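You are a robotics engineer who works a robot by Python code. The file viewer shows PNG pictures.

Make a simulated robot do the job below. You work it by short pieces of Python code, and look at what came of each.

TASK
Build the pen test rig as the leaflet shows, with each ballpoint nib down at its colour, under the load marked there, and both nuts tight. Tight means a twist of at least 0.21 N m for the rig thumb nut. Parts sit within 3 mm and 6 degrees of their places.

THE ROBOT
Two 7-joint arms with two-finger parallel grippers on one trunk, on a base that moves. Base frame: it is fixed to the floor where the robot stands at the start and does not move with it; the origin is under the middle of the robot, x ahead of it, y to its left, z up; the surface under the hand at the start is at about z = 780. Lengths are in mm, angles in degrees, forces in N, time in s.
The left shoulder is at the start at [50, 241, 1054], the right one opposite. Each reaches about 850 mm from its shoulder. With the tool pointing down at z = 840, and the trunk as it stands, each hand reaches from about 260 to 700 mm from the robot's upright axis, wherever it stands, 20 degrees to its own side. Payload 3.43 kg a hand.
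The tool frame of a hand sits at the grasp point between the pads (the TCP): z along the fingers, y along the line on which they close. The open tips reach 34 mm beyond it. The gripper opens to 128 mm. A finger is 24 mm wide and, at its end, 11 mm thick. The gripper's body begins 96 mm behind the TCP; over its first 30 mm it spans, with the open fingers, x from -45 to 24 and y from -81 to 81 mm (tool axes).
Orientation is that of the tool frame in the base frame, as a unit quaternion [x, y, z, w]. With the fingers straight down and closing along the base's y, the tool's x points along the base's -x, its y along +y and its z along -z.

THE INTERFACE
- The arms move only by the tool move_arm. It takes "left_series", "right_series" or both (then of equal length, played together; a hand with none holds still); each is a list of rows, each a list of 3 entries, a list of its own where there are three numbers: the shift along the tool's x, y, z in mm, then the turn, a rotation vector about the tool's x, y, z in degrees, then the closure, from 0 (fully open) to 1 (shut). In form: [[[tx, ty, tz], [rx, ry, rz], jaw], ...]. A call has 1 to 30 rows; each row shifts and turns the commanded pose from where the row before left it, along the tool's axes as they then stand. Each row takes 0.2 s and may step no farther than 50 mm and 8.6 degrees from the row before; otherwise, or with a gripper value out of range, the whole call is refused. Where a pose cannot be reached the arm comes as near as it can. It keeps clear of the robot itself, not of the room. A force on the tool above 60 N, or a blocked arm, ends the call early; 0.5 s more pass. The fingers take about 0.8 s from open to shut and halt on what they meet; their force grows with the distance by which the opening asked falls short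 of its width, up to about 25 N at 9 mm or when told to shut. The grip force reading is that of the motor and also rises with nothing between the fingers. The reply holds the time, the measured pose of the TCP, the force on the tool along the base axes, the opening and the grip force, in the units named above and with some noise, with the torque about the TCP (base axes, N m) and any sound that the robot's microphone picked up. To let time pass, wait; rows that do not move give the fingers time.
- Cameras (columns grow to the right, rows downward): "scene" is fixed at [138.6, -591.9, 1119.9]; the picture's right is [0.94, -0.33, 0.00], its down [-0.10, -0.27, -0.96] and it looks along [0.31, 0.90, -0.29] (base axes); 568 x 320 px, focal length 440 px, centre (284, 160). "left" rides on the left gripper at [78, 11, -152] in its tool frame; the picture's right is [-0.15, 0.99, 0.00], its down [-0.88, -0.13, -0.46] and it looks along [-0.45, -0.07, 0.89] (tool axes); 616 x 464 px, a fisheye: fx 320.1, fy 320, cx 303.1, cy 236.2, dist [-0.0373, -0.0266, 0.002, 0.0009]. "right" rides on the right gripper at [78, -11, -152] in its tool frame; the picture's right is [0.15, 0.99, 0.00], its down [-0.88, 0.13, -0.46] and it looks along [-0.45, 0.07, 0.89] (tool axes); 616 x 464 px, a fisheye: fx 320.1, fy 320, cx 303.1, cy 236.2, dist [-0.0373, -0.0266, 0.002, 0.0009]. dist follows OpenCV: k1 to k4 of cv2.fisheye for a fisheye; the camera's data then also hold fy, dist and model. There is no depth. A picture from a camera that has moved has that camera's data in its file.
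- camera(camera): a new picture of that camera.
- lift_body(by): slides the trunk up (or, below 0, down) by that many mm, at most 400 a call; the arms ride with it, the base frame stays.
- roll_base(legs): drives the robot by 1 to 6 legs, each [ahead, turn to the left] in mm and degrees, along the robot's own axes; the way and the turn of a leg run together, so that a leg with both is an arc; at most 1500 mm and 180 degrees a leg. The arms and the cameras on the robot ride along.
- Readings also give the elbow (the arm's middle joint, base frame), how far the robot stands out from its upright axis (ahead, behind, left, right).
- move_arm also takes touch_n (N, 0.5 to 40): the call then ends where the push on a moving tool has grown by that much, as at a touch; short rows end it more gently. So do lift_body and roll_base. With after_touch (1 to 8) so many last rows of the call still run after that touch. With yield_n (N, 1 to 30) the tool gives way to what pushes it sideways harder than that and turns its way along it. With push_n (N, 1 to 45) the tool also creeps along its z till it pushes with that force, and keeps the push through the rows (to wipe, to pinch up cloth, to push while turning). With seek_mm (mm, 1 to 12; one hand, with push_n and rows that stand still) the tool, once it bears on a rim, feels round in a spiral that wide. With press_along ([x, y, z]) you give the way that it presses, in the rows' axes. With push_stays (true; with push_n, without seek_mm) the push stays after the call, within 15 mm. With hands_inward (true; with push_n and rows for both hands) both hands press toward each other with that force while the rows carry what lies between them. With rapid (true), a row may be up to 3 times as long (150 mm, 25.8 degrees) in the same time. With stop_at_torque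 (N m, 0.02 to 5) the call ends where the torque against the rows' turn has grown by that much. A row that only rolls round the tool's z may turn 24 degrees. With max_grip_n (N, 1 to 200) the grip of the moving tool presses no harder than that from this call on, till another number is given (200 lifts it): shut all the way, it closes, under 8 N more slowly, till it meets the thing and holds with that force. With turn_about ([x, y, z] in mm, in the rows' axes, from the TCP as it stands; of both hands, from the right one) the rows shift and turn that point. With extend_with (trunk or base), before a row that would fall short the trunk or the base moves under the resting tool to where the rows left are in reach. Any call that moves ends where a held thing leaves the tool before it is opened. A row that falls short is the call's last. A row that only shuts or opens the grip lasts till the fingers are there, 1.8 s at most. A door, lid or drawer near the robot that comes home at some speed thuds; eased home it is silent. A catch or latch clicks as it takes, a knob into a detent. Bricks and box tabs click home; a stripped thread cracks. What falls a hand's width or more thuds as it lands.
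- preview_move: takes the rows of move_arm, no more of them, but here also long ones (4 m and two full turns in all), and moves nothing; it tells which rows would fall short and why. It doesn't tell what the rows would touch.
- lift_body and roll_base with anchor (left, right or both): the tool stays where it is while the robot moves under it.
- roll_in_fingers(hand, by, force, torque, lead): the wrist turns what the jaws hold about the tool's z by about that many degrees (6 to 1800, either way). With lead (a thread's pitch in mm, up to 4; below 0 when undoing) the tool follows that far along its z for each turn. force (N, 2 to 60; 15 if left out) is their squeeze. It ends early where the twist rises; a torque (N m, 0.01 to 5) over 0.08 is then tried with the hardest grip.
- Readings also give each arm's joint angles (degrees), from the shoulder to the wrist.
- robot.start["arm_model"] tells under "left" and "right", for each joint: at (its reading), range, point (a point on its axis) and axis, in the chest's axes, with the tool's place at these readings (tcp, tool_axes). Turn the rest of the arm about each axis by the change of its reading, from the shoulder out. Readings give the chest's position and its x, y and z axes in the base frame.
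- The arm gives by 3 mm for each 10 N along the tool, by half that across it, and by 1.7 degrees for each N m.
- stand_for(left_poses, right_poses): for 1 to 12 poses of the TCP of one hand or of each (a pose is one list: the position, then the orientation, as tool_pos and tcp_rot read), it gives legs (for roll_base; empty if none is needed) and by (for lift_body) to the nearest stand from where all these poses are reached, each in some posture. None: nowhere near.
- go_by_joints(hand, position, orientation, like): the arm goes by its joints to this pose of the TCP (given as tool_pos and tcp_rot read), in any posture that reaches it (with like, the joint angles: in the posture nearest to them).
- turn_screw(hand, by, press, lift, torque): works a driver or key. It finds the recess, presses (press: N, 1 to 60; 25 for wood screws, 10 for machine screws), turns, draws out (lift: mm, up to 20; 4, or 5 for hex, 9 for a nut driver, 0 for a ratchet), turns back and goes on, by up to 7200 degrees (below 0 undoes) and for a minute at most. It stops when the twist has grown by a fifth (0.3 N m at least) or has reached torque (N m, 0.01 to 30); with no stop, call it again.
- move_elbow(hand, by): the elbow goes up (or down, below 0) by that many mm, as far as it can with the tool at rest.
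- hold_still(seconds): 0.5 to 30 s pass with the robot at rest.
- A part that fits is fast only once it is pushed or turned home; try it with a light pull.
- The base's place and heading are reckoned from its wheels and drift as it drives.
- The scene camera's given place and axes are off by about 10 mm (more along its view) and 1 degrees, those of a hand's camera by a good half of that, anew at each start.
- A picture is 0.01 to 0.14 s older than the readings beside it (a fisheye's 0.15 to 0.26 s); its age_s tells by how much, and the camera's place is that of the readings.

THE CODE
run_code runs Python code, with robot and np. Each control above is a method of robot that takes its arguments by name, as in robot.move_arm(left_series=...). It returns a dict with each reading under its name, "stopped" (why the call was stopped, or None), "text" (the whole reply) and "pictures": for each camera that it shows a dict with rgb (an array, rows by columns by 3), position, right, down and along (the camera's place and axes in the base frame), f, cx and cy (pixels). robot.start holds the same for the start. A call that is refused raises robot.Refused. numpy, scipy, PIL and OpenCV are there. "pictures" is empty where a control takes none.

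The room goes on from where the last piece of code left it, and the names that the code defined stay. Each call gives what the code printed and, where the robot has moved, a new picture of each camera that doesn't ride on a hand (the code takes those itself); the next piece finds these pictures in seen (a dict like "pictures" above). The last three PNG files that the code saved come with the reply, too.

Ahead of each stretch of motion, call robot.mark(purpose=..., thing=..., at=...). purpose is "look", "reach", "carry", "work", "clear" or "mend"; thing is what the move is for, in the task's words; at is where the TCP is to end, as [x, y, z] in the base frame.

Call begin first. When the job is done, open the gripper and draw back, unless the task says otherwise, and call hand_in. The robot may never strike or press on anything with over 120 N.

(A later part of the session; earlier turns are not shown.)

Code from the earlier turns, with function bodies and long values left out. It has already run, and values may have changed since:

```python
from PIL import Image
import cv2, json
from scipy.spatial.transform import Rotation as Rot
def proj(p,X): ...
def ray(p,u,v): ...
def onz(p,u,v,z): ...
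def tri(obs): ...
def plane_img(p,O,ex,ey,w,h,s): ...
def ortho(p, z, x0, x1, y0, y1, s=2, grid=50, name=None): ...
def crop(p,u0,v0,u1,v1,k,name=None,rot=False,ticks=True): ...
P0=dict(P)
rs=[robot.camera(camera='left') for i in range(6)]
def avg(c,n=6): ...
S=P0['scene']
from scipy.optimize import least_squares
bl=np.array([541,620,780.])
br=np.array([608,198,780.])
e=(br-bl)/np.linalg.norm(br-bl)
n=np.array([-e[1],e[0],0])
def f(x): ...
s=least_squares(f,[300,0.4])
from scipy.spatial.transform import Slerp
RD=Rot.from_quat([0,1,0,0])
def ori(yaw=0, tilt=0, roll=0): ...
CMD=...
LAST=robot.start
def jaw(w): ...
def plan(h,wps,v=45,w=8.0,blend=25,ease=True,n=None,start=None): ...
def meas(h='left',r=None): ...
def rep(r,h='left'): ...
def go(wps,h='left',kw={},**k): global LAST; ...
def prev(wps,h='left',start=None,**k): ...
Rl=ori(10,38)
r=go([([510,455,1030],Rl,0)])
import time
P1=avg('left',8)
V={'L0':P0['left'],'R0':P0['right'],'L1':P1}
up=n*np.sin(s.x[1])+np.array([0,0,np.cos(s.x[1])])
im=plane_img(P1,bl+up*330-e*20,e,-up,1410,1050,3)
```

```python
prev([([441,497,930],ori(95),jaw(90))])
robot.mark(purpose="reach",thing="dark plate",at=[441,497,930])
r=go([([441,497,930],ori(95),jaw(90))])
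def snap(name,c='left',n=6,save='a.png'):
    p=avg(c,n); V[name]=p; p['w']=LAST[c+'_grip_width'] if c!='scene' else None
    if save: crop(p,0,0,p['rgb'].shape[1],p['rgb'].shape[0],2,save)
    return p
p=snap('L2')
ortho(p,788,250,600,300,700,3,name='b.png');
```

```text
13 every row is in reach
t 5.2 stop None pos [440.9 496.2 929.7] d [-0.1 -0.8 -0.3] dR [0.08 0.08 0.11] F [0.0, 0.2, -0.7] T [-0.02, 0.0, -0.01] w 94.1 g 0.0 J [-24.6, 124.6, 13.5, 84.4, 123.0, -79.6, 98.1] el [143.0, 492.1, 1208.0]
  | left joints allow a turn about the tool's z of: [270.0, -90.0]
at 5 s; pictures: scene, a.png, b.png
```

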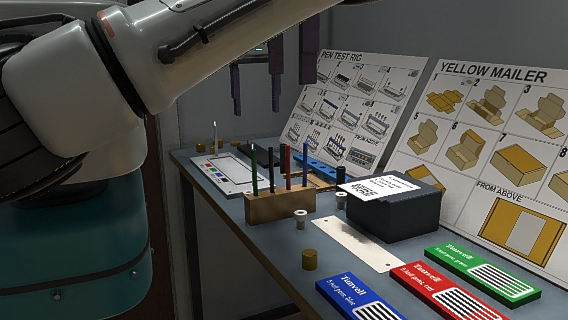

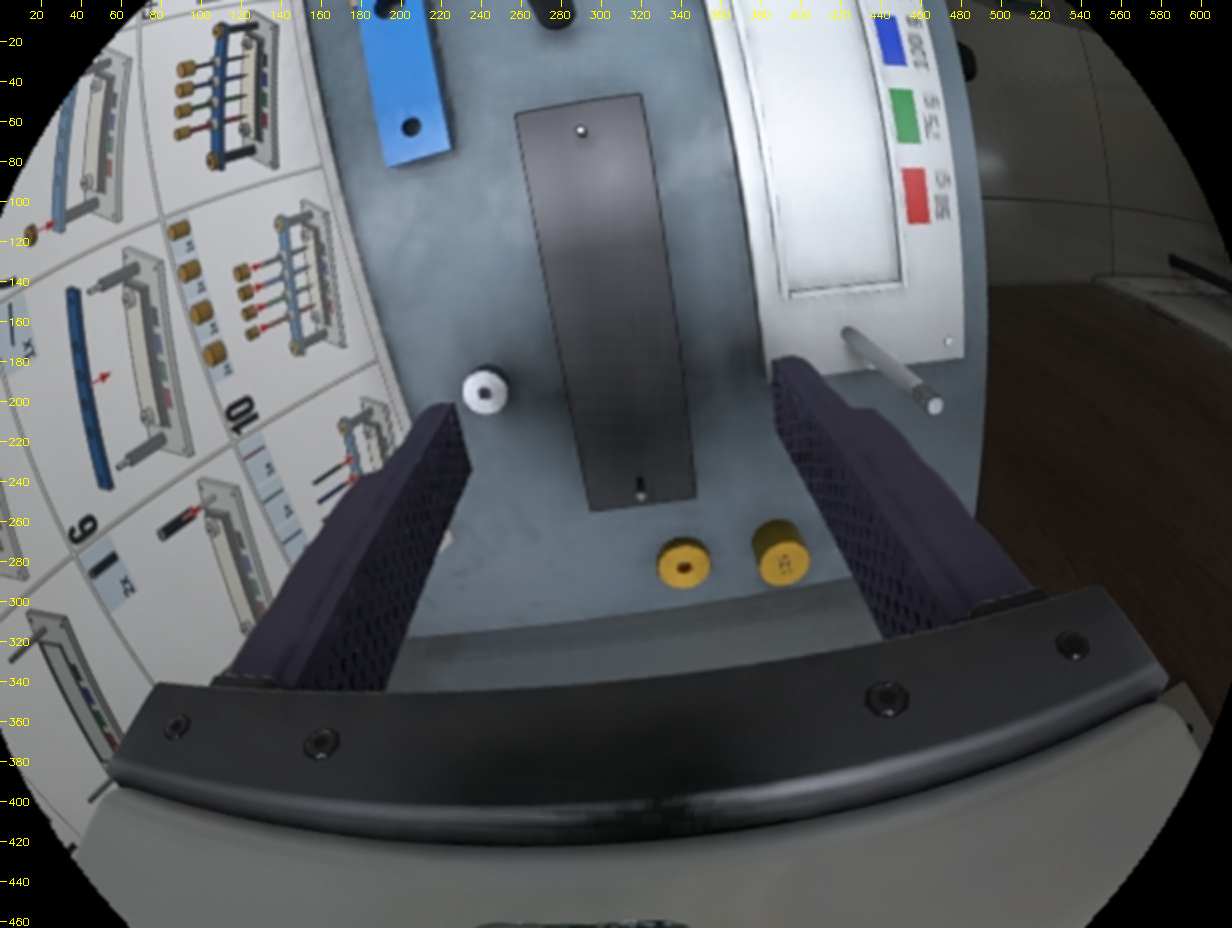

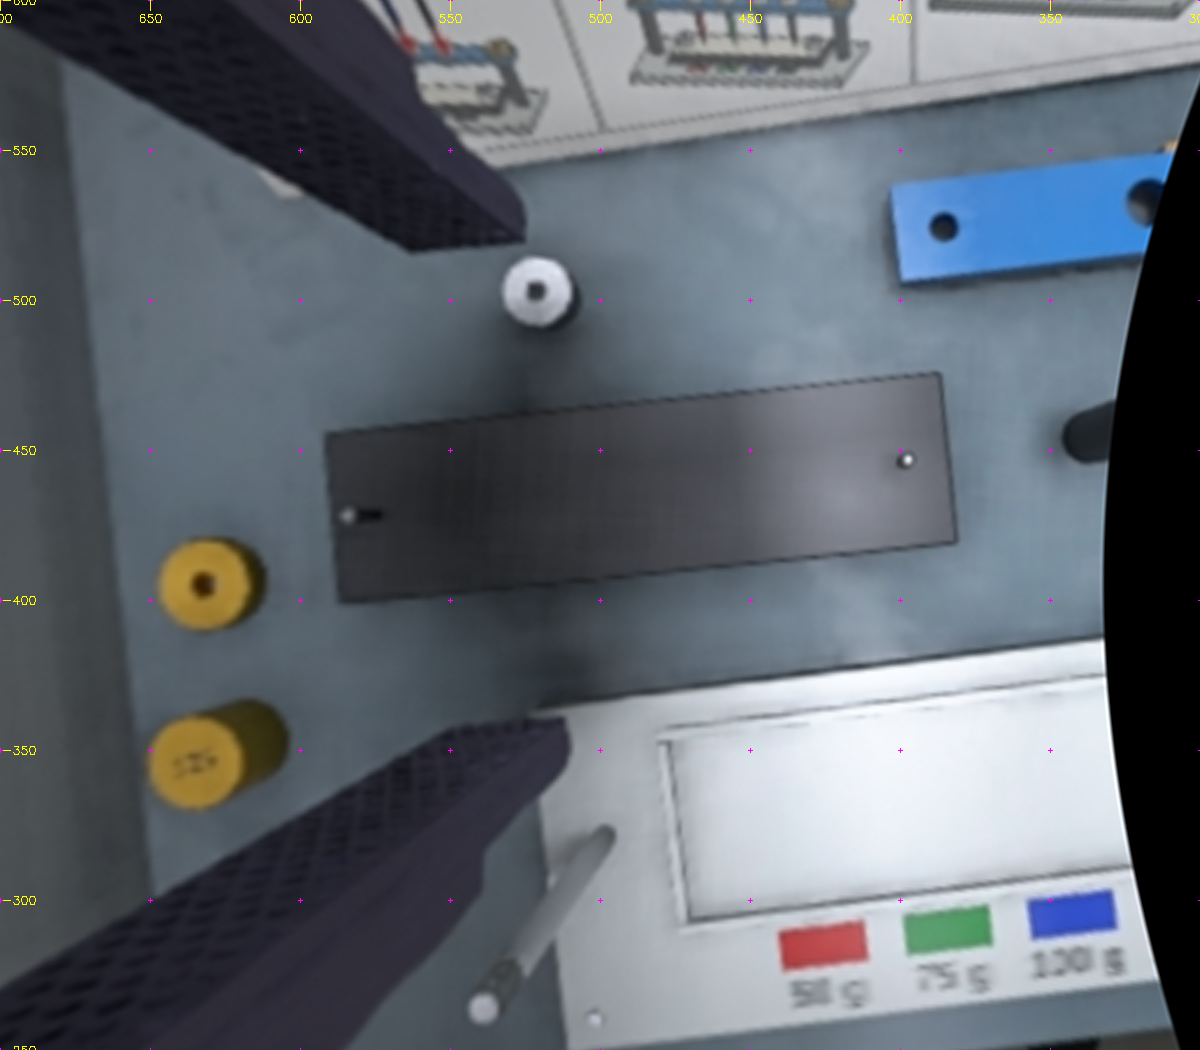

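```python
def sheet(items,name,hw=12,k=8,cols=6):
    tiles=[]
    for lab,p,(u,v) in items:
        h=int(hw*k)
        M=np.array([[1/k,0,u-h/k],[0,1/k,v-h/k]],float)
        t=cv2.warpAffine(p['rgb'],M,(2*h+1,2*h+1),flags=cv2.INTER_CUBIC|cv2.WARP_INVERSE_MAP)
        for d in range(-hw,hw+1,2):
            x=h+d*k; L=8 if d%10==0 else 4
            cv2.line(t,(x,2*h),(x,2*h-L),(255,255,0),1); cv2.line(t,(0,x),(L,x),(255,255,0),1)
        cv2.drawMarker(t,(h,h),(255,0,255),cv2.MARKER_CROSS,11,1)
        cv2.putText(t,lab,(2,11),0,0.4,(0,255,0),1); cv2.putText(t,'%.1f,%.1f'%(u,v),(12,24),0,0.4,(0,255,0),1)
        tiles.append(np.pad(t,((1,1),(1,1),(0,0))))
    while len(tiles)%cols: tiles.append(np.zeros_like(tiles[0]))
    Image.fromarray(np.vstack([np.hstack(tiles[i:i+cols]) for i in range(0,len(tiles),cols)])).save(name)
def samp(img,q):
    q=np.asarray(q,np.float32); sh=q.shape[:-1]; q=q.reshape(1,-1,2)
    o=cv2.remap(img.astype(np.float32),q[...,0],q[...,1],cv2.INTER_CUBIC,borderMode=cv2.BORDER_REPLICATE)
    return o.reshape(sh+o.shape[2:])
def edge_along(p,q,nrm,rng=2.5,sign=0):
    t=np.arange(-rng-.5,rng+.51,.125)
    S_=samp(p['rgb'],q[:,None,:]+t[None,:,None]*nrm[:,None,:])
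    G=S_[:,8:]-S_[:,:-8]; tt=t[4:-4]
    g=np.linalg.norm(G,axis=-1) if sign==0 else np.maximum(sign*G.mean(-1),0)*1.73
    i=g.argmax(1); out=[]
    for a,b in zip(g,i):
        lo=b;hi=b
        while lo>0 and a[lo-1]>.7*a[b]: lo-=1
        while hi<len(a)-1 and a[hi+1]>.7*a[b]: hi+=1
        w=a[lo:hi+1]-.7*a[b]+1e-9; out.append((w*tt[lo:hi+1]).sum()/w.sum())
    ok=(i>0)&(i<len(tt)-1)
    return q+np.array(out)[:,None]*nrm,g.max(1)*ok
def circ(p,uv,z,rad,rng=2.0,sign=0,it=4,arc=None,fixr=False):
    # fit a level circle at height z; returns image point of its centre, radius, rms
    c=onz(p,uv[0],uv[1],z)[:2]; a=np.radians(np.arange(0,360,7.5) if arc is None else np.arange(arc[0],arc[1],5.))
    for i in range(it):
        U=np.stack([np.cos(a),np.sin(a),0*a],1); X=np.r_[c,z]+rad*U; q=proj(p,X)
        T=proj(p,X+0.1*np.stack([-U[:,1],U[:,0],0*a],1))-q; N=np.stack([T[:,1],-T[:,0]],1); N/=np.linalg.norm(N,axis=1)[:,None]
        N*=np.sign(((proj(p,X+0.1*U)-q)*N).sum(1))[:,None]
        e_,g=edge_along(p,q,N,rng if i<2 else min(rng,1.5),sign); k=g>max(4,0.15*np.median(g))
        W=np.array([onz(p,u,v,z)[:2] for u,v in e_[k]])
        s_=least_squares(lambda x:np.linalg.norm(W-x[:2],axis=1)-(rad if fixr else x[2]),np.r_[c,rad],loss='cauchy',f_scale=.25)
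        c=s_.x[:2]; rad=rad if fixr else s_.x[2]
    return proj(p,np.r_[c,z]),rad,np.sqrt(np.mean(s_.fun**2))
def quad(p,C,rng=2.5,it=3,sides=(0,1,2,3),span=(.12,.88),sign=0):
    # fit a level quadrilateral; C 4x3 corners; returns corners
    C=np.array(C,float); z=C[0,2]
    for _ in range(it):
        L=[]
        for i in range(4):
            A,B=C[i],C[(i+1)%4]; d=(B-A)/np.linalg.norm(B-A)
            if i in sides:
                sp=span[i] if isinstance(span[0],(tuple,list)) else span
                X=A+np.linspace(sp[0],sp[1],30)[:,None]*(B-A); q=proj(p,X); T=proj(p,X+.1*d)-q; N=np.stack([T[:,1],-T[:,0]],1); N/=np.linalg.norm(N,axis=1)[:,None]
                N*=np.sign(((q-proj(p,C.mean(0)))*N).sum(1).mean())
                e_,g=edge_along(p,q,N,rng,sign); k=g>max(3,.3*np.median(g))
                W=np.array([onz(p,u,v,z)[:2] for u,v in e_[k]])
                vx,vy,x0,y0=cv2.fitLine(W.astype(np.float32),cv2.DIST_WELSCH,0.5,.01,.01).ravel(); L.append((np.array([x0,y0]),np.array([vx,vy])))
            else: L.append((A[:2].copy(),d[:2]))
        for i in range(4):
            (a,da),(b,db)=L[i-1],L[i]; t=np.linalg.solve(np.array([da,-db]).T,b-a); C[i,:2]=a+t[0]*da
        rng=min(rng,1.5)
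    return C
OBS={}
def addc(nm,view,uv,z,rad,**k):
    q,r_,e_=circ(V[view],uv,z,rad,**k); OBS.setdefault(nm,{})[view]=q; print(nm,view,q.round(2),round(r_,2),round(e_,2))
addc('ring1','L0',(360.5,224),788,12); addc('ring1','L1',(616-263,464-444),788,12); addc('ring1','L2',(242,195),788,3)
addc('nut1','L0',(428,154),790,15); addc('nut1','L2',(341.5,283),790,4)
addc('bh1','L0',(274,249),805,4.5,sign=1); addc('bh1','L1',(616-390,464-425),805,4.5,sign=1); addc('bh1','L2',(205.5,63),805,4.5,sign=1);addc('bh1','R0',(480,270.5),805,4.5,sign=1)
addc('bh2','L0',(234,259),805,7,sign=1); addc('bh2','L1',(616-448,464-410),805,7,sign=1)
addc('bh3','L0',(211,264),805,7,sign=1); addc('bh3','L1',(616-479,464-400),805,7,sign=1)
addc('bh6','R0',(343.5,271),805,4.5,sign=1); addc('bh6','L1',(616-564,464-361),805,4.5,sign=1)
addc('w125','L0',(424,119),805,15); addc('w125','L2',(392,281),805,15)
addc('sc1','L0',(327,62.5),788,3); addc('sc1','L2',(474,170),788,3)
OBS['stud1']={'L0':np.array([337.,110.5]),'L2':np.array([467.,202])}
for nm,C in [('red',[(281,449),(284,421),(296,422),(293,450)]),('green',[(286,407),(289,379),(301,380),(298,408)]),('blue',[(291,366),(294,338),(306,339),(303,367)])]:
    for view,dy in [('L0',(1,0)),('L2',(-4,-10)),('R0',(3,10))]:
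        try:
            Q=quad(V[view],[(x+dy[0],y+dy[1],788) for x,y in C],rng=3,it=4); OBS.setdefault(nm,{})[view]=proj(V[view],Q.mean(0)); print(nm,view,Q.mean(0).round(1),np.linalg.norm(Q-np.roll(Q,1,0),axis=1).round(1))
        except Exception as ex: print(nm,view,ex)
sheet([(nm+' '+v,V[v],q) for nm in OBS for v,q in OBS[nm].items()],'a.png')
crop(V['L0'],170,160,450,270,5,'b.png')
crop(V['L2'],170,160,450,270,5,'c.png')
```

```text
ring1 L0 [360.2  224.28] 11.38 0.36
ring1 L1 [352.95  19.71] 11.08 0.18
ring1 L2 [241.86 196.23] 3.15 0.14
nut1 L0 [428.27 154.2 ] 14.76 0.22
nut1 L2 [341.71 283.48] 3.89 0.19
bh1 L0 [273.98 249.16] 3.87 0.16
bh1 L1 [225.5   38.45] 4.23 0.09
bh1 L2 [205.23  63.09] 4.47 0.08
bh1 R0 [480.42 271.04] 3.95 0.17
bh2 L0 [233.86 258.65] 6.87 0.19
bh2 L1 [167.53  53.12] 7.2 0.1
bh3 L0 [210.78 264.05] 6.97 0.19
bh3 L1 [136.2   63.57] 7.07 0.09
bh6 R0 [343.76 271.33] 3.96 0.16
bh6 L1 [ 52.18 102.43] 3.79 0.13
w125 L0 [424.51 119.01] 14.33 0.2
w125 L2 [391.95 281.76] 14.4 0.31
sc1 L0 [326.73  62.47] 2.95 0.14
sc1 L2 [473.9  170.17] 1.69 0.14
red L0 [289.8 435.8 788. ] [12.8 28.3 12.4 28.1]
red L2 [284.9 425.7 788. ] [13.4 28.9 13.4 28.9]
red R0 [296.7 444.4 788. ] [12.2 30.3 13.4 26.5]
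green L0 [294.7 394.9 788. ] [12.5 28.3 12.8 28.1]
green L2 [290.  384.2 788. ] [13.6 28.9 13.5 29.3]
green R0 [301.3 403.4 788. ] [12.4 28.9 12.5 28. ]
blue L0 [299.7 354.3 788. ] [12.5 27.9 12.6 28.1]
blue L2 [295.2 342.8 788. ] [13.4 28.6 13.3 29.2]
blue R0 [306. 362. 788.] [13.6 28.5 12.3 28.9]
at 5 s; pictures: a.png, b.png, c.png
```

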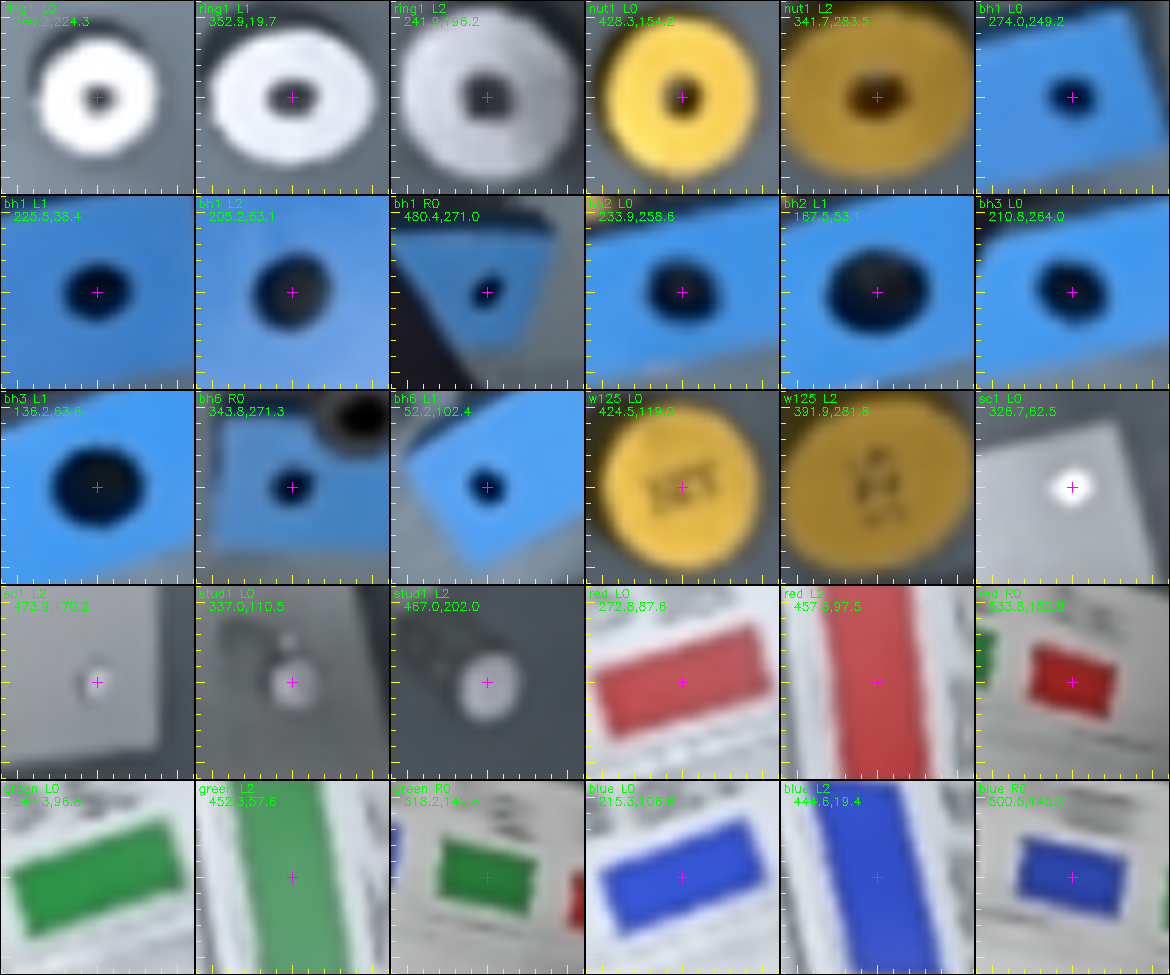

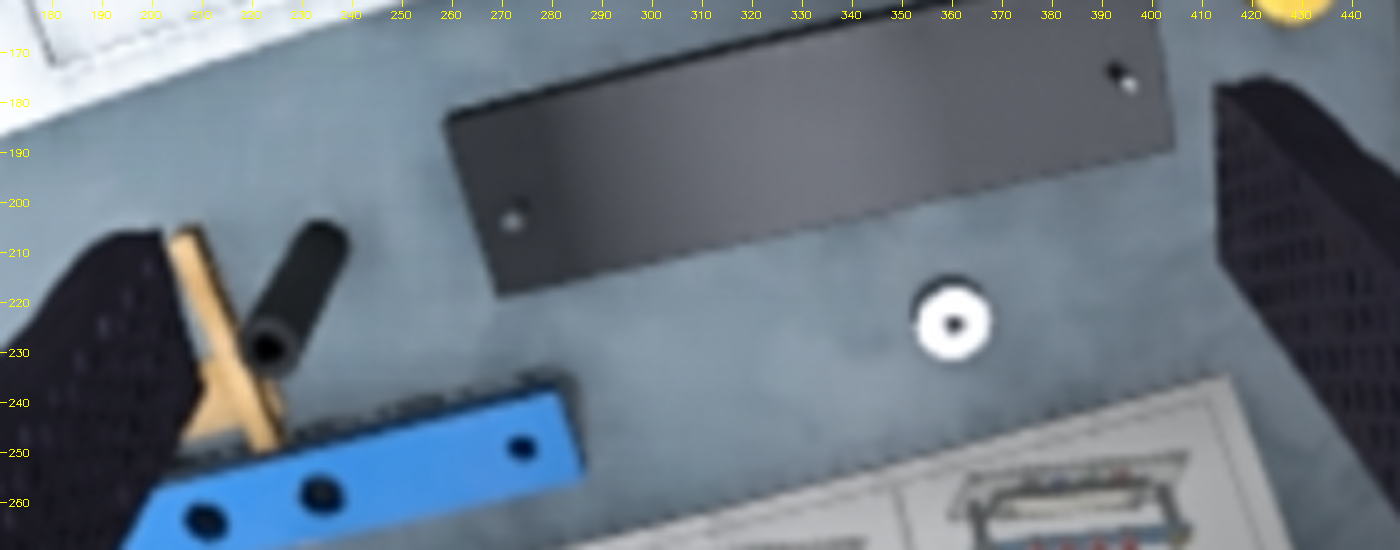

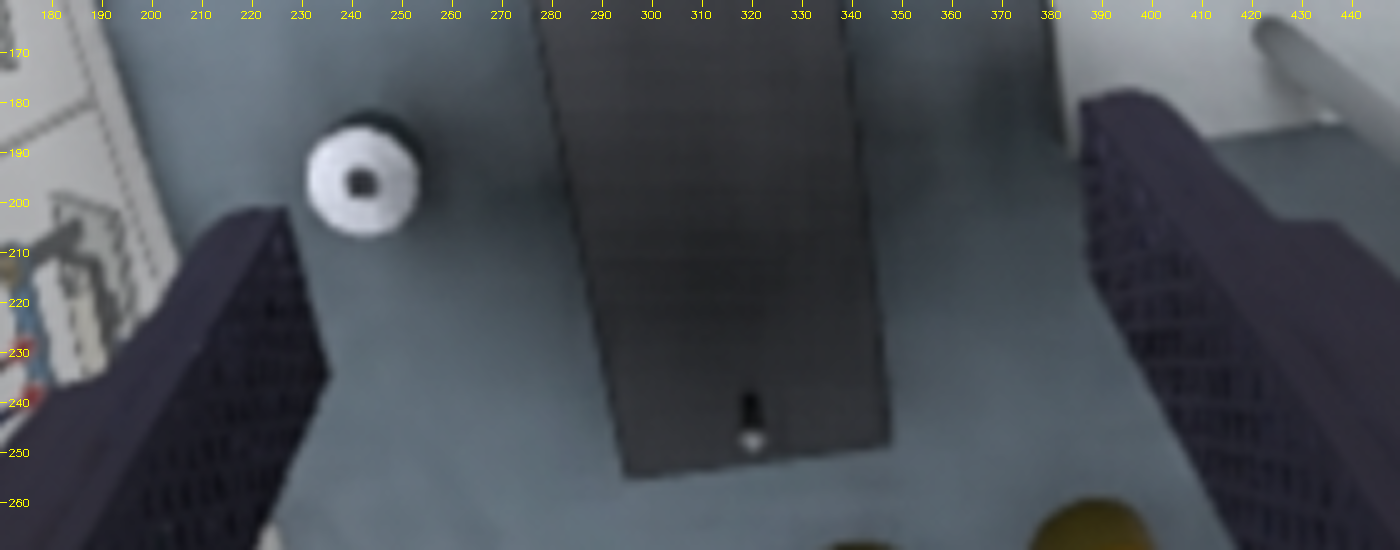

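```python
def camR(p):
    M=np.stack([p['right'],p['down'],p['along']],1); U,_,Vt=np.linalg.svd(M); return U@Vt
V['L2']['tool']=meas('left'); V['L0']['tool']=meas('left',robot.start); V['L1']['tool']=(np.array([510.8,455.2,1029.7]),Rot.from_quat([-0.082,0.942,0.026,0.326]))
V['L0']['w']=127.7;V['L1']['w']=127.7
print(LAST['left_tcp_rot'])
for k in ['L0','L1','L2']:
    t,R=V[k]['tool']; print(R.inv().apply(V[k]['position']-t).round(2),(R.inv()*Rot.from_matrix(camR(V[k]))).as_rotvec(degrees=True).round(3))
MP=np.mean([V[k]['tool'][1].inv().apply(V[k]['position']-V[k]['tool'][0]) for k in ['L0','L1','L2']],0)
MR=Rot.concatenate([V[k]['tool'][1].inv()*Rot.from_matrix(camR(V[k])) for k in ['L0','L1','L2']]).mean()
CAL={'L':np.zeros(6),'R':np.zeros(6),'S':np.zeros(6)}
def cor(p,x):
    R=camR(p); q=dict(p); q['position']=p['position']+R@x[:3]; R2=R@Rot.from_rotvec(np.radians(x[3:6])).as_matrix()
    q['right'],q['down'],q['along']=R2.T; return q
def C(k): return cor(V[k],CAL[k[0]])
def toolof(p):
    R=Rot.from_matrix(camR(p))*MR.inv(); return p['position']-R.apply(MP),R
OBS['stud1']={'L0':np.array([337.2,110.7]),'L2':np.array([467.2,202.5])}
OBS['pin1']={'L0':np.array([395.6,176.2]),'L2':np.array([320.2,247.4])}
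OBS['pin2']={'L0':np.array([272.2,203.4]),'L2':np.array([290.1,64.3])}
OBS['pc1']={'L0':np.array([404.6,189.6]),'L2':np.array([294.6,255.3])}
FING=[('L0',1,1,(412.5,176.5)),('L0',-1,1,(413.3,211.5)),('L0',1,-1,(202.3,205.3)),('L0',-1,-1,(210.5,238)),('L2',1,1,(385.7,179.8)),('L2',-1,1,(387.3,215)),('L2',1,-1,(227.3,200.8)),('L2',-1,-1,(235.8,234.7))]
PT={}
def bundle(wf=0.5,verbose=True,ps=0.25,rs_=0.06):
    global FP
    names=[n_ for n_ in OBS if len(OBS[n_])>=2]
    views=sorted({v for n_ in names for v in OBS[n_] if v[0]=='L'})
    X0=np.array([tri([(C(v),*q) for v,q in OBS[n_].items()])[0] for n_ in names])
    def unpack(x): return {'L':x[:6],'R':x[6:12],'S':x[12:18]},x[18:21],x[21:21+6*len(views)].reshape(-1,6),x[21+6*len(views):].reshape(-1,3)
    def f(x,det=False):
        cal,fp,dv,X=unpack(x); cs={v:cor(V[v],cal[v[0]]+(dv[views.index(v)] if v in views else 0)) for v in {v for n_ in names for v in OBS[n_]}}
        r=[];D={}
        for n_,Xi in zip(names,X):
            for v,q in OBS[n_].items():
                e_=proj(cs[v],Xi)-q; r.append(e_/0.3); D[n_,v]=e_
        for v,sx,sy,q in FING:
            t,R=toolof(V[v]); e_=proj(cor(V[v],cal['L']),t+R.apply([sx*(12+fp[0]),sy*(V[v]['w']/2+fp[1]),34+fp[2]]))-q; r.append(e_/wf); D['f%d%d'%(sx,sy),v]=e_
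        for c_,sp,sr in [('L',4,.6),('R',4,.6),('S',10,1)]: r+=[cal[c_][:3]/sp,cal[c_][3:]/sr]
        r+=[fp/[1,1,.7],(dv/([ps]*3+[rs_]*3)).ravel()]
        return D if det else np.concatenate(r)
    s_=least_squares(f,np.r_[CAL['L'],CAL['R'],CAL['S'],0,0,0,np.zeros(6*len(views)),X0.ravel()],loss='soft_l1',f_scale=2)
    cal,FP,dv,X=unpack(s_.x); CAL.update(cal); D=f(s_.x,True)
    cov=np.linalg.inv(s_.jac.T@s_.jac); print({k:v.round(2) for k,v in CAL.items()},'fp',FP.round(2),'sd',np.sqrt(np.diag(cov))[:6].round(2))
    for n_,Xi in zip(names,X):
        PT[n_]=Xi
        if verbose: print(n_,Xi.round(1),{v:D[n_,v].round(1).tolist() for v in OBS[n_]})
    if verbose: print({k:v.round(1).tolist() for k,v in D.items() if k[0][0]=='f' and k[0][1] in '1-'}); print({v:d.round(2).tolist() for v,d in zip(views,dv)})
bundle()
```

```text
[0.738, -0.675, -0.001, 0.0]
[  77.2   11.2 -152.4] [-20.002 -23.355  96.442]
[  75.66   10.82 -152.09] [-20.115 -22.905  96.465]
[  77.39   11.36 -152.3 ] [-20.121 -23.377  96.441]
{'L': array([-1.37,  1.98,  7.19, -0.04, -0.44, -0.32]), 'R': array([-0.3 , -1.51,  5.17,  0.14, -0.22, -0.46]), 'S': array([-0.,  0.,  0., -0., -0., -0.])} fp [-0.33  1.61 -0.92] sd [0.49 0.63 0.8  0.15 0.12 0.09]
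ring1 [505.3 523.4 791.8] {'L0': [0.1, 0.2], 'L1': [0.1, -0.1], 'L2': [0.0, -0.2]}
nut1 [410.  631.6 790.1] {'L0': [0.2, 0.1], 'L2': [0.1, -0.1]}
bh1 [523.6 392.7 800.6] {'L0': [0.2, 0.1], 'L1': [-0.2, -0.1], 'L2': [-0.1, 0.1], 'R0': [0.1, -0.1]}
bh2 [558.2 310.6 753.1] {'L0': [0.0, -0.1], 'L1': [-0.0, 0.1]}
bh3 [552.3 274.6 773.2] {'L0': [0.0, 0.0], 'L1': [-0.0, -0.0]}
bh6 [555.3 142.5 799.2] {'R0': [0.0, -0.0], 'L1': [0.0, 0.0]}
w125 [356.7 623.4 804.2] {'L0': [0.1, 0.1], 'L2': [0.1, -0.1]}
sc1 [271.1 503.7 791.7] {'L0': [-0.1, -0.0], 'L2': [-0.0, 0.1]}
stud1 [329.2 500.5 886.5] {'L0': [0.1, 0.0], 'L2': [0.0, -0.0]}
red [294.8 430.4 791.6] {'L0': [-0.1, -0.0], 'L2': [-0.1, 0.0], 'R0': [0.1, -0.0]}
green [299.7 390.4 791.7] {'L0': [-0.0, 0.0], 'L2': [0.0, 0.1], 'R0': [-0.1, 0.0]}
blue [304.6 350.4 791.6] {'L0': [-0.0, -0.0], 'L2': [0.0, 0.0], 'R0': [-0.1, 0.1]}
pin1 [432.9 576.2 805. ] {'L0': [-0.1, -0.1], 'L2': [-0.1, 0.1]}
pin2 [450.2 403.9 804.1] {'L0': [-0.1, -0.0], 'L2': [-0.0, 0.1]}
pc1 [459.5 592.8 789.8] {'L0': [-0.1, -0.1], 'L2': [-0.1, 0.1]}
{('f11', 'L0'): [-0.3, 0.3], ('f-11', 'L0'): [-0.5, 0.3], ('f1-1', 'L0'): [-0.1, -0.2], ('f-1-1', 'L0'): [1.1, -0.2], ('f11', 'L2'): [0.3, -0.3], ('f-11', 'L2'): [0.4, -0.1], ('f1-1', 'L2'): [-0.3, 0.2], ('f-1-1', 'L2'): [-0.2, -0.2]}
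{'L0': [0.01, 0.11, -0.02, -0.04, 0.01, 0.0], 'L1': [-0.06, -0.04, -0.1, 0.03, -0.02, -0.01], 'L2': [-0.0, 0.04, 0.08, -0.01, -0.0, -0.0]}
at 5 s; pictures: none, as the robot has not moved
```

```python
MP=np.mean([V[k]['tool'][1].inv().apply(V[k]['position']-V[k]['tool'][0]) for k in ['L0','L2']],0)
MR=Rot.concatenate([V[k]['tool'][1].inv()*Rot.from_matrix(camR(V[k])) for k in ['L0','L2']]).mean()
bundle(verbose=False)
def qinfo(Q):
    c=Q.mean(0); L=np.linalg.norm(Q-np.roll(Q,-1,0),axis=1); i=0 if L[0]>L[1] else 1
    d=(Q[(i+1)%4]-Q[i])+(Q[(i+2)%4]-Q[(i+3)%4]); d*=np.sign(d[1])
    return c.round(2),L.round(1),round(np.degrees(np.arctan2(d[1],d[0])),2)
p=C('L2')
Q=np.array([onz(p,u,v,790) for u,v in [(257.5,56),(319.5,45.7),(347.8,248.5),(294.6,255.3)]])
Qp=quad(p,Q,rng=2); print('plate',Qp.round(1),qinfo(Qp))
Q0=quad(C('L0'),Qp,rng=2); print('plate L0',qinfo(Q0))
ortho(C('L2'),791.7,270,390,330,530,7,grid=10,name='a.png')
ortho(C('L0'),791.7,250,420,220,540,4.5,grid=10,name='b.png')
crop(S,185,145,285,205,12,'c.png')
```

```text
{'L': array([-0.95,  2.34,  7.16,  0.02, -0.48, -0.33]), 'R': array([-0.04, -1.42,  5.13,  0.16, -0.21, -0.44]), 'S': array([ 0., -0.,  0., -0.,  0.,  0.])} fp [-0.31  1.69 -0.99] sd [0.49 0.64 0.81 0.15 0.12 0.09]
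plate [[479.9 392.  790. ]
 [423.  386.1 790. ]
 [402.7 587.9 790. ]
 [459.8 593.7 790. ]] (array([441.34, 489.91, 790.  ]), array([ 57.1, 202.8,  57.4, 202.6]), np.float64(95.72))
plate L0 (array([440.03, 490.11, 790.  ]), array([ 59.1, 202.2,  60. , 202.3]), np.float64(95.72))
at 5 s; pictures: a.png, b.png, c.png
```

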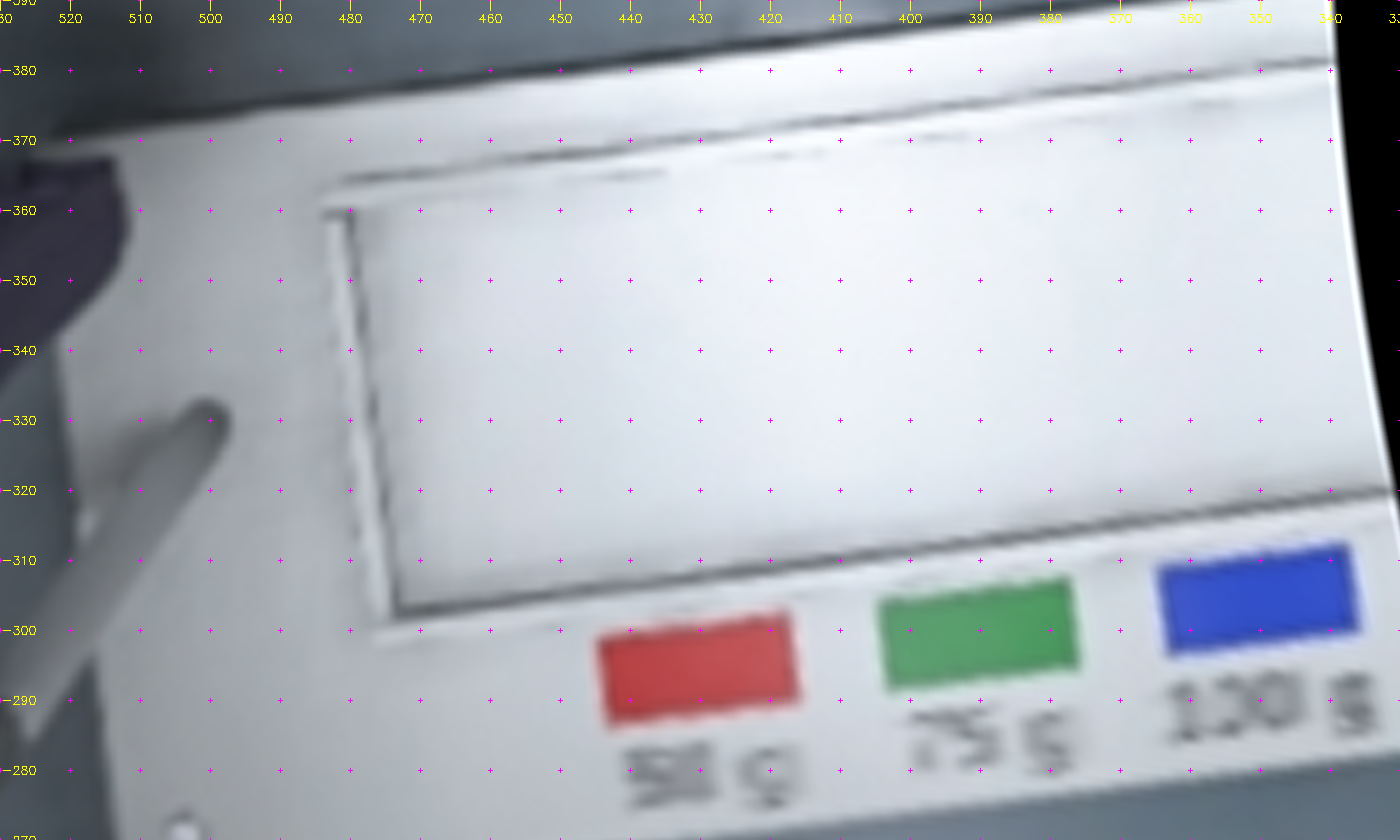

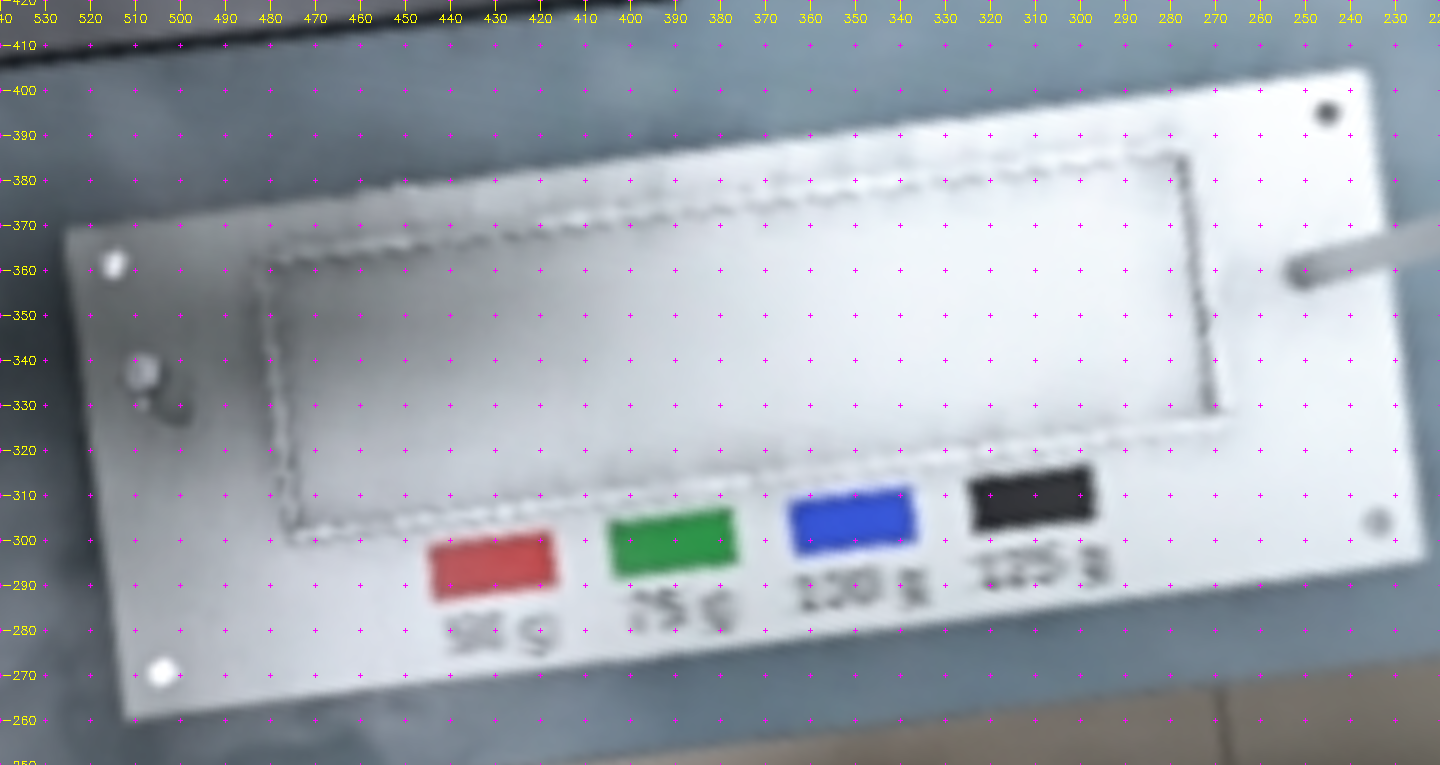

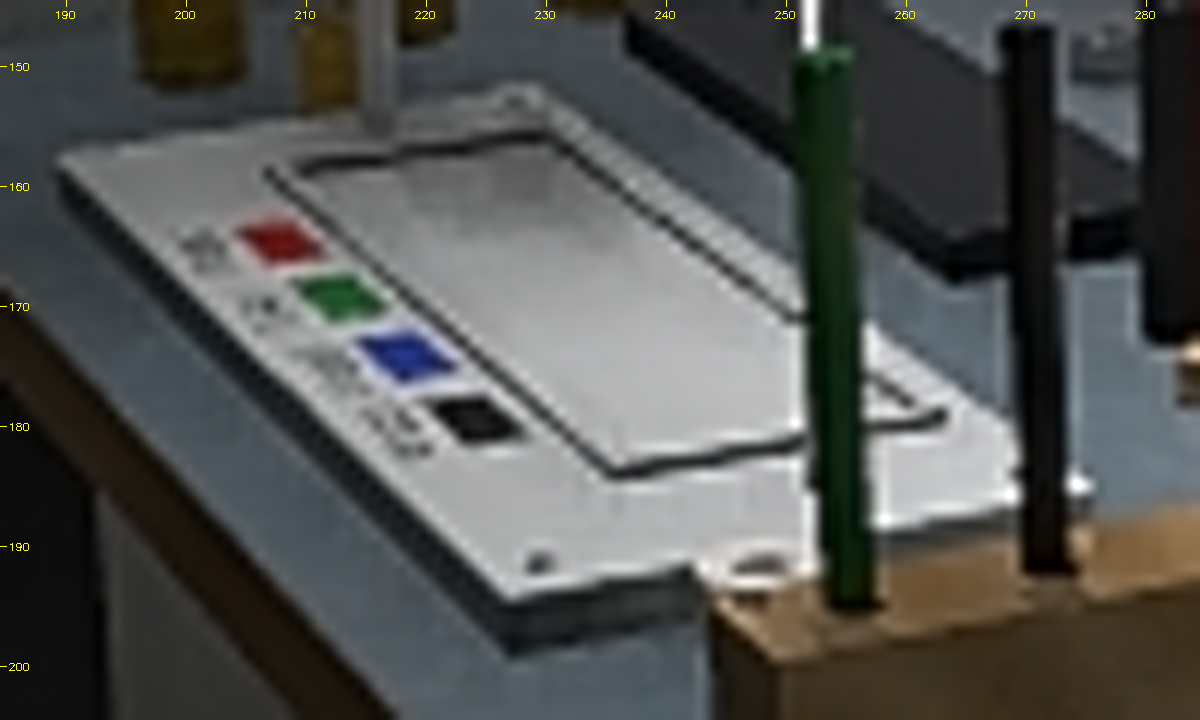

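```python
robot.mark(purpose="reach",thing="dark plate",at=[441.3,489.8,820])
r=go([([441.3,489.8,870],ori(95.7),jaw(74)),([441.3,489.8,820],ori(95.7),jaw(74))],v=30)
def snap(name,c='left',n=6,save='a.png'):
    p=avg(c,n); V[name]=p
    if c!='scene': p['w']=LAST[c+'_grip_width']; p['tool']=meas(c)
    if save: crop(p,0,0,p['rgb'].shape[1],p['rgb'].shape[0],2,save)
    return C(name)
p=snap('L3')
t,R=V['L3']['tool']; print(R.inv().apply(V['L3']['position']-t).round(2),(R.inv()*Rot.from_matrix(camR(V['L3']))).as_rotvec(degrees=True).round(3))
crop(p,200,160,420,270,6,'b.png')
sheet([(n_,p,proj(p,PT[n_])) for n_ in PT],'c.png')
```

```text
t 6.9 stop None pos [440.2 488.  819.5] d [-1.1 -1.8 -0.5] dR [ 0.15  0.17 -0.11] F [0.5, -0.7, 0.0] T [0.02, -0.02, -0.05] w 73.6 g 0.0 J [-37.0, 121.8, 12.8, 89.1, 118.2, -64.7, 102.2] el [167.0, 504.0, 1175.1]
  | left joints allow a turn about the tool's z of: [280.0, -90.0]
[  75.72   10.58 -152.8 ] [-19.975 -23.296  96.395]
at 7 s; pictures: scene, a.png, b.png, c.png
```

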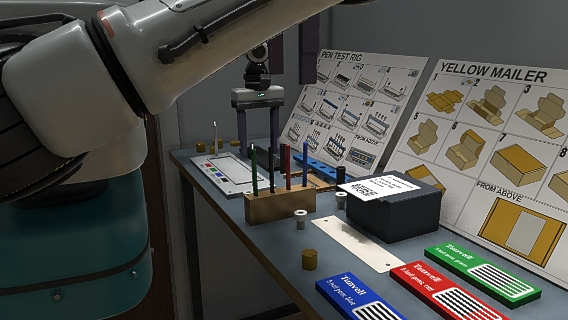

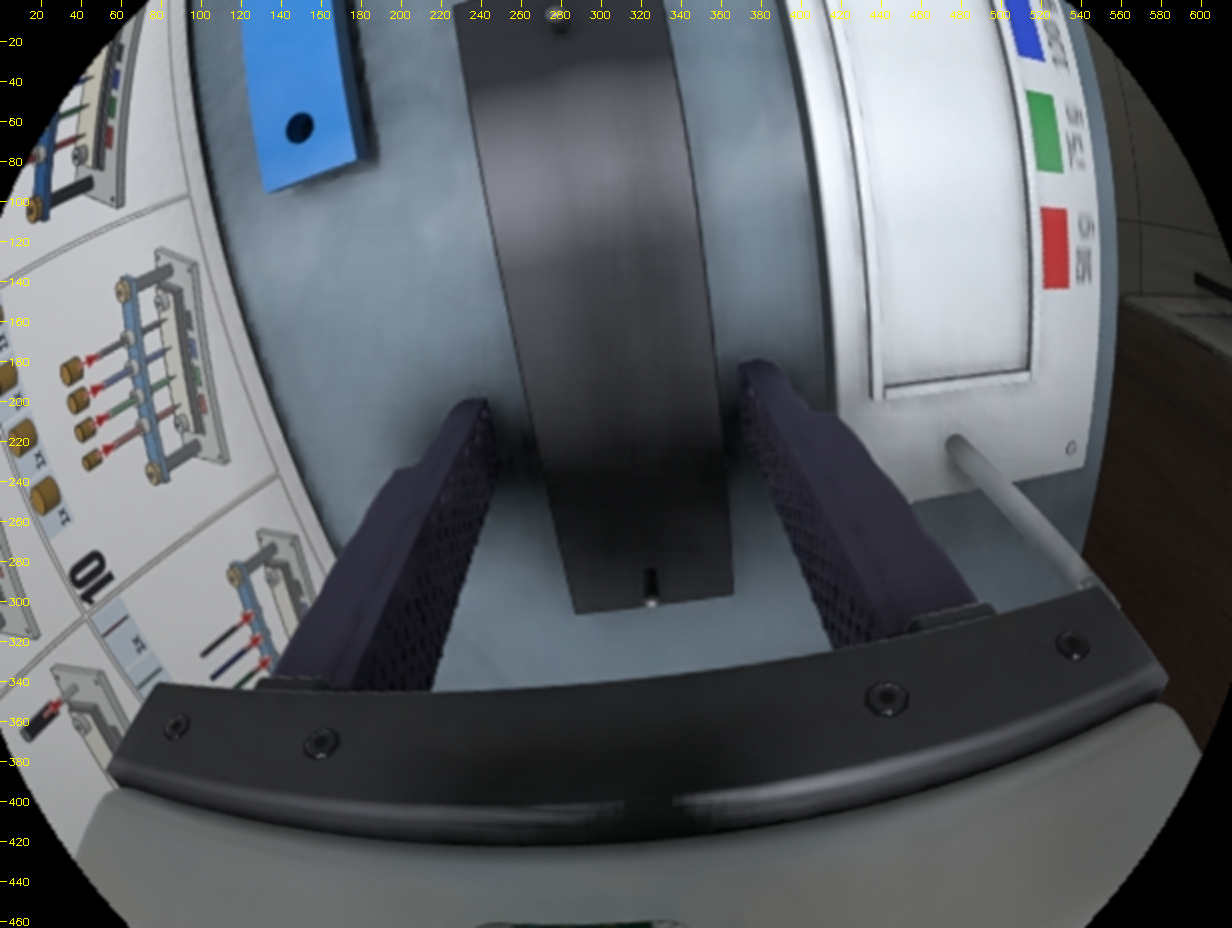

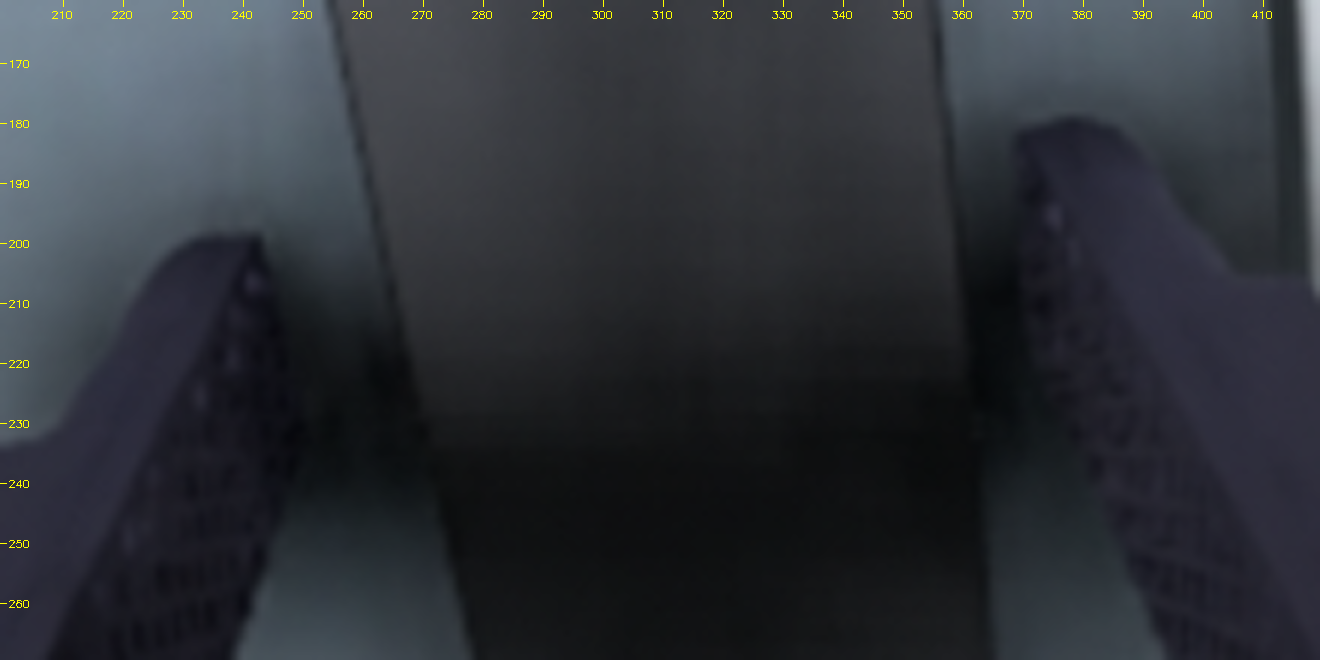

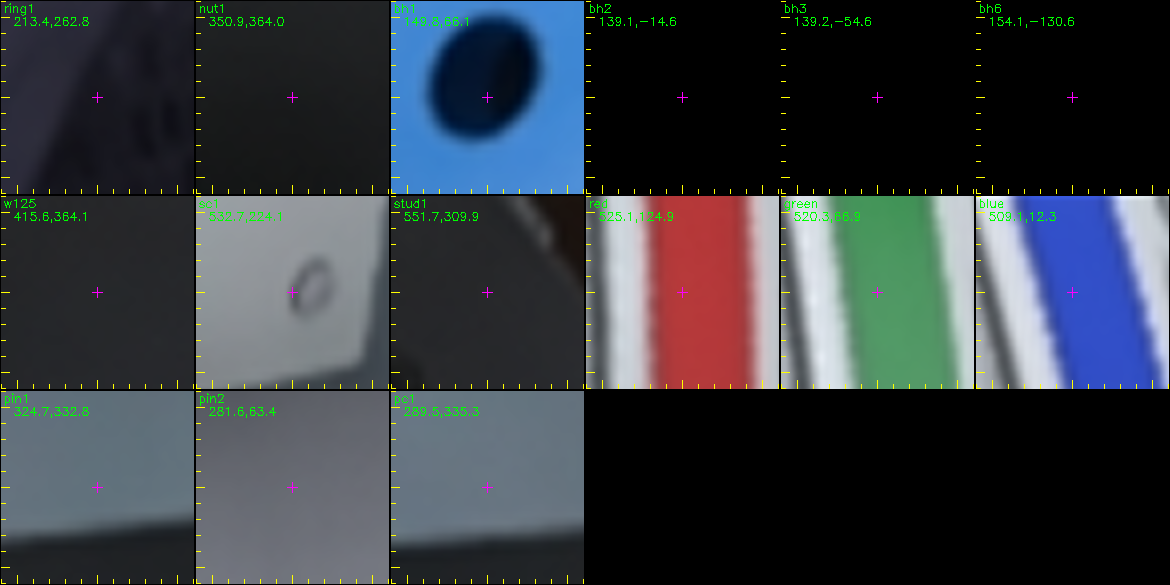

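```python
V['S0']=P0['scene']
snap('S1','scene',save=None); snap('R1','right',save=None)
a=crop(V['S0'],200,120,320,200,6);b=crop(V['S1'],200,120,320,200,6)
Image.fromarray(np.hstack([a,b])).save('a.png')
a=crop(V['R0'],450,190,590,290,5);b=crop(V['R1'],450,190,590,290,5)
Image.fromarray(np.hstack([a,b])).save('b.png')
p=snap('L3b',save=None)
print(V['L3']['position'],V['L3b']['position'],V['L3b']['age_s'])
ortho(p,791.7,280,580,340,640,4,name='c.png');
```

```text
[437.5 411.2 972.1] [437.5 411.2 972.1] 0.2
at 7 s; pictures: a.png, b.png, c.png
```

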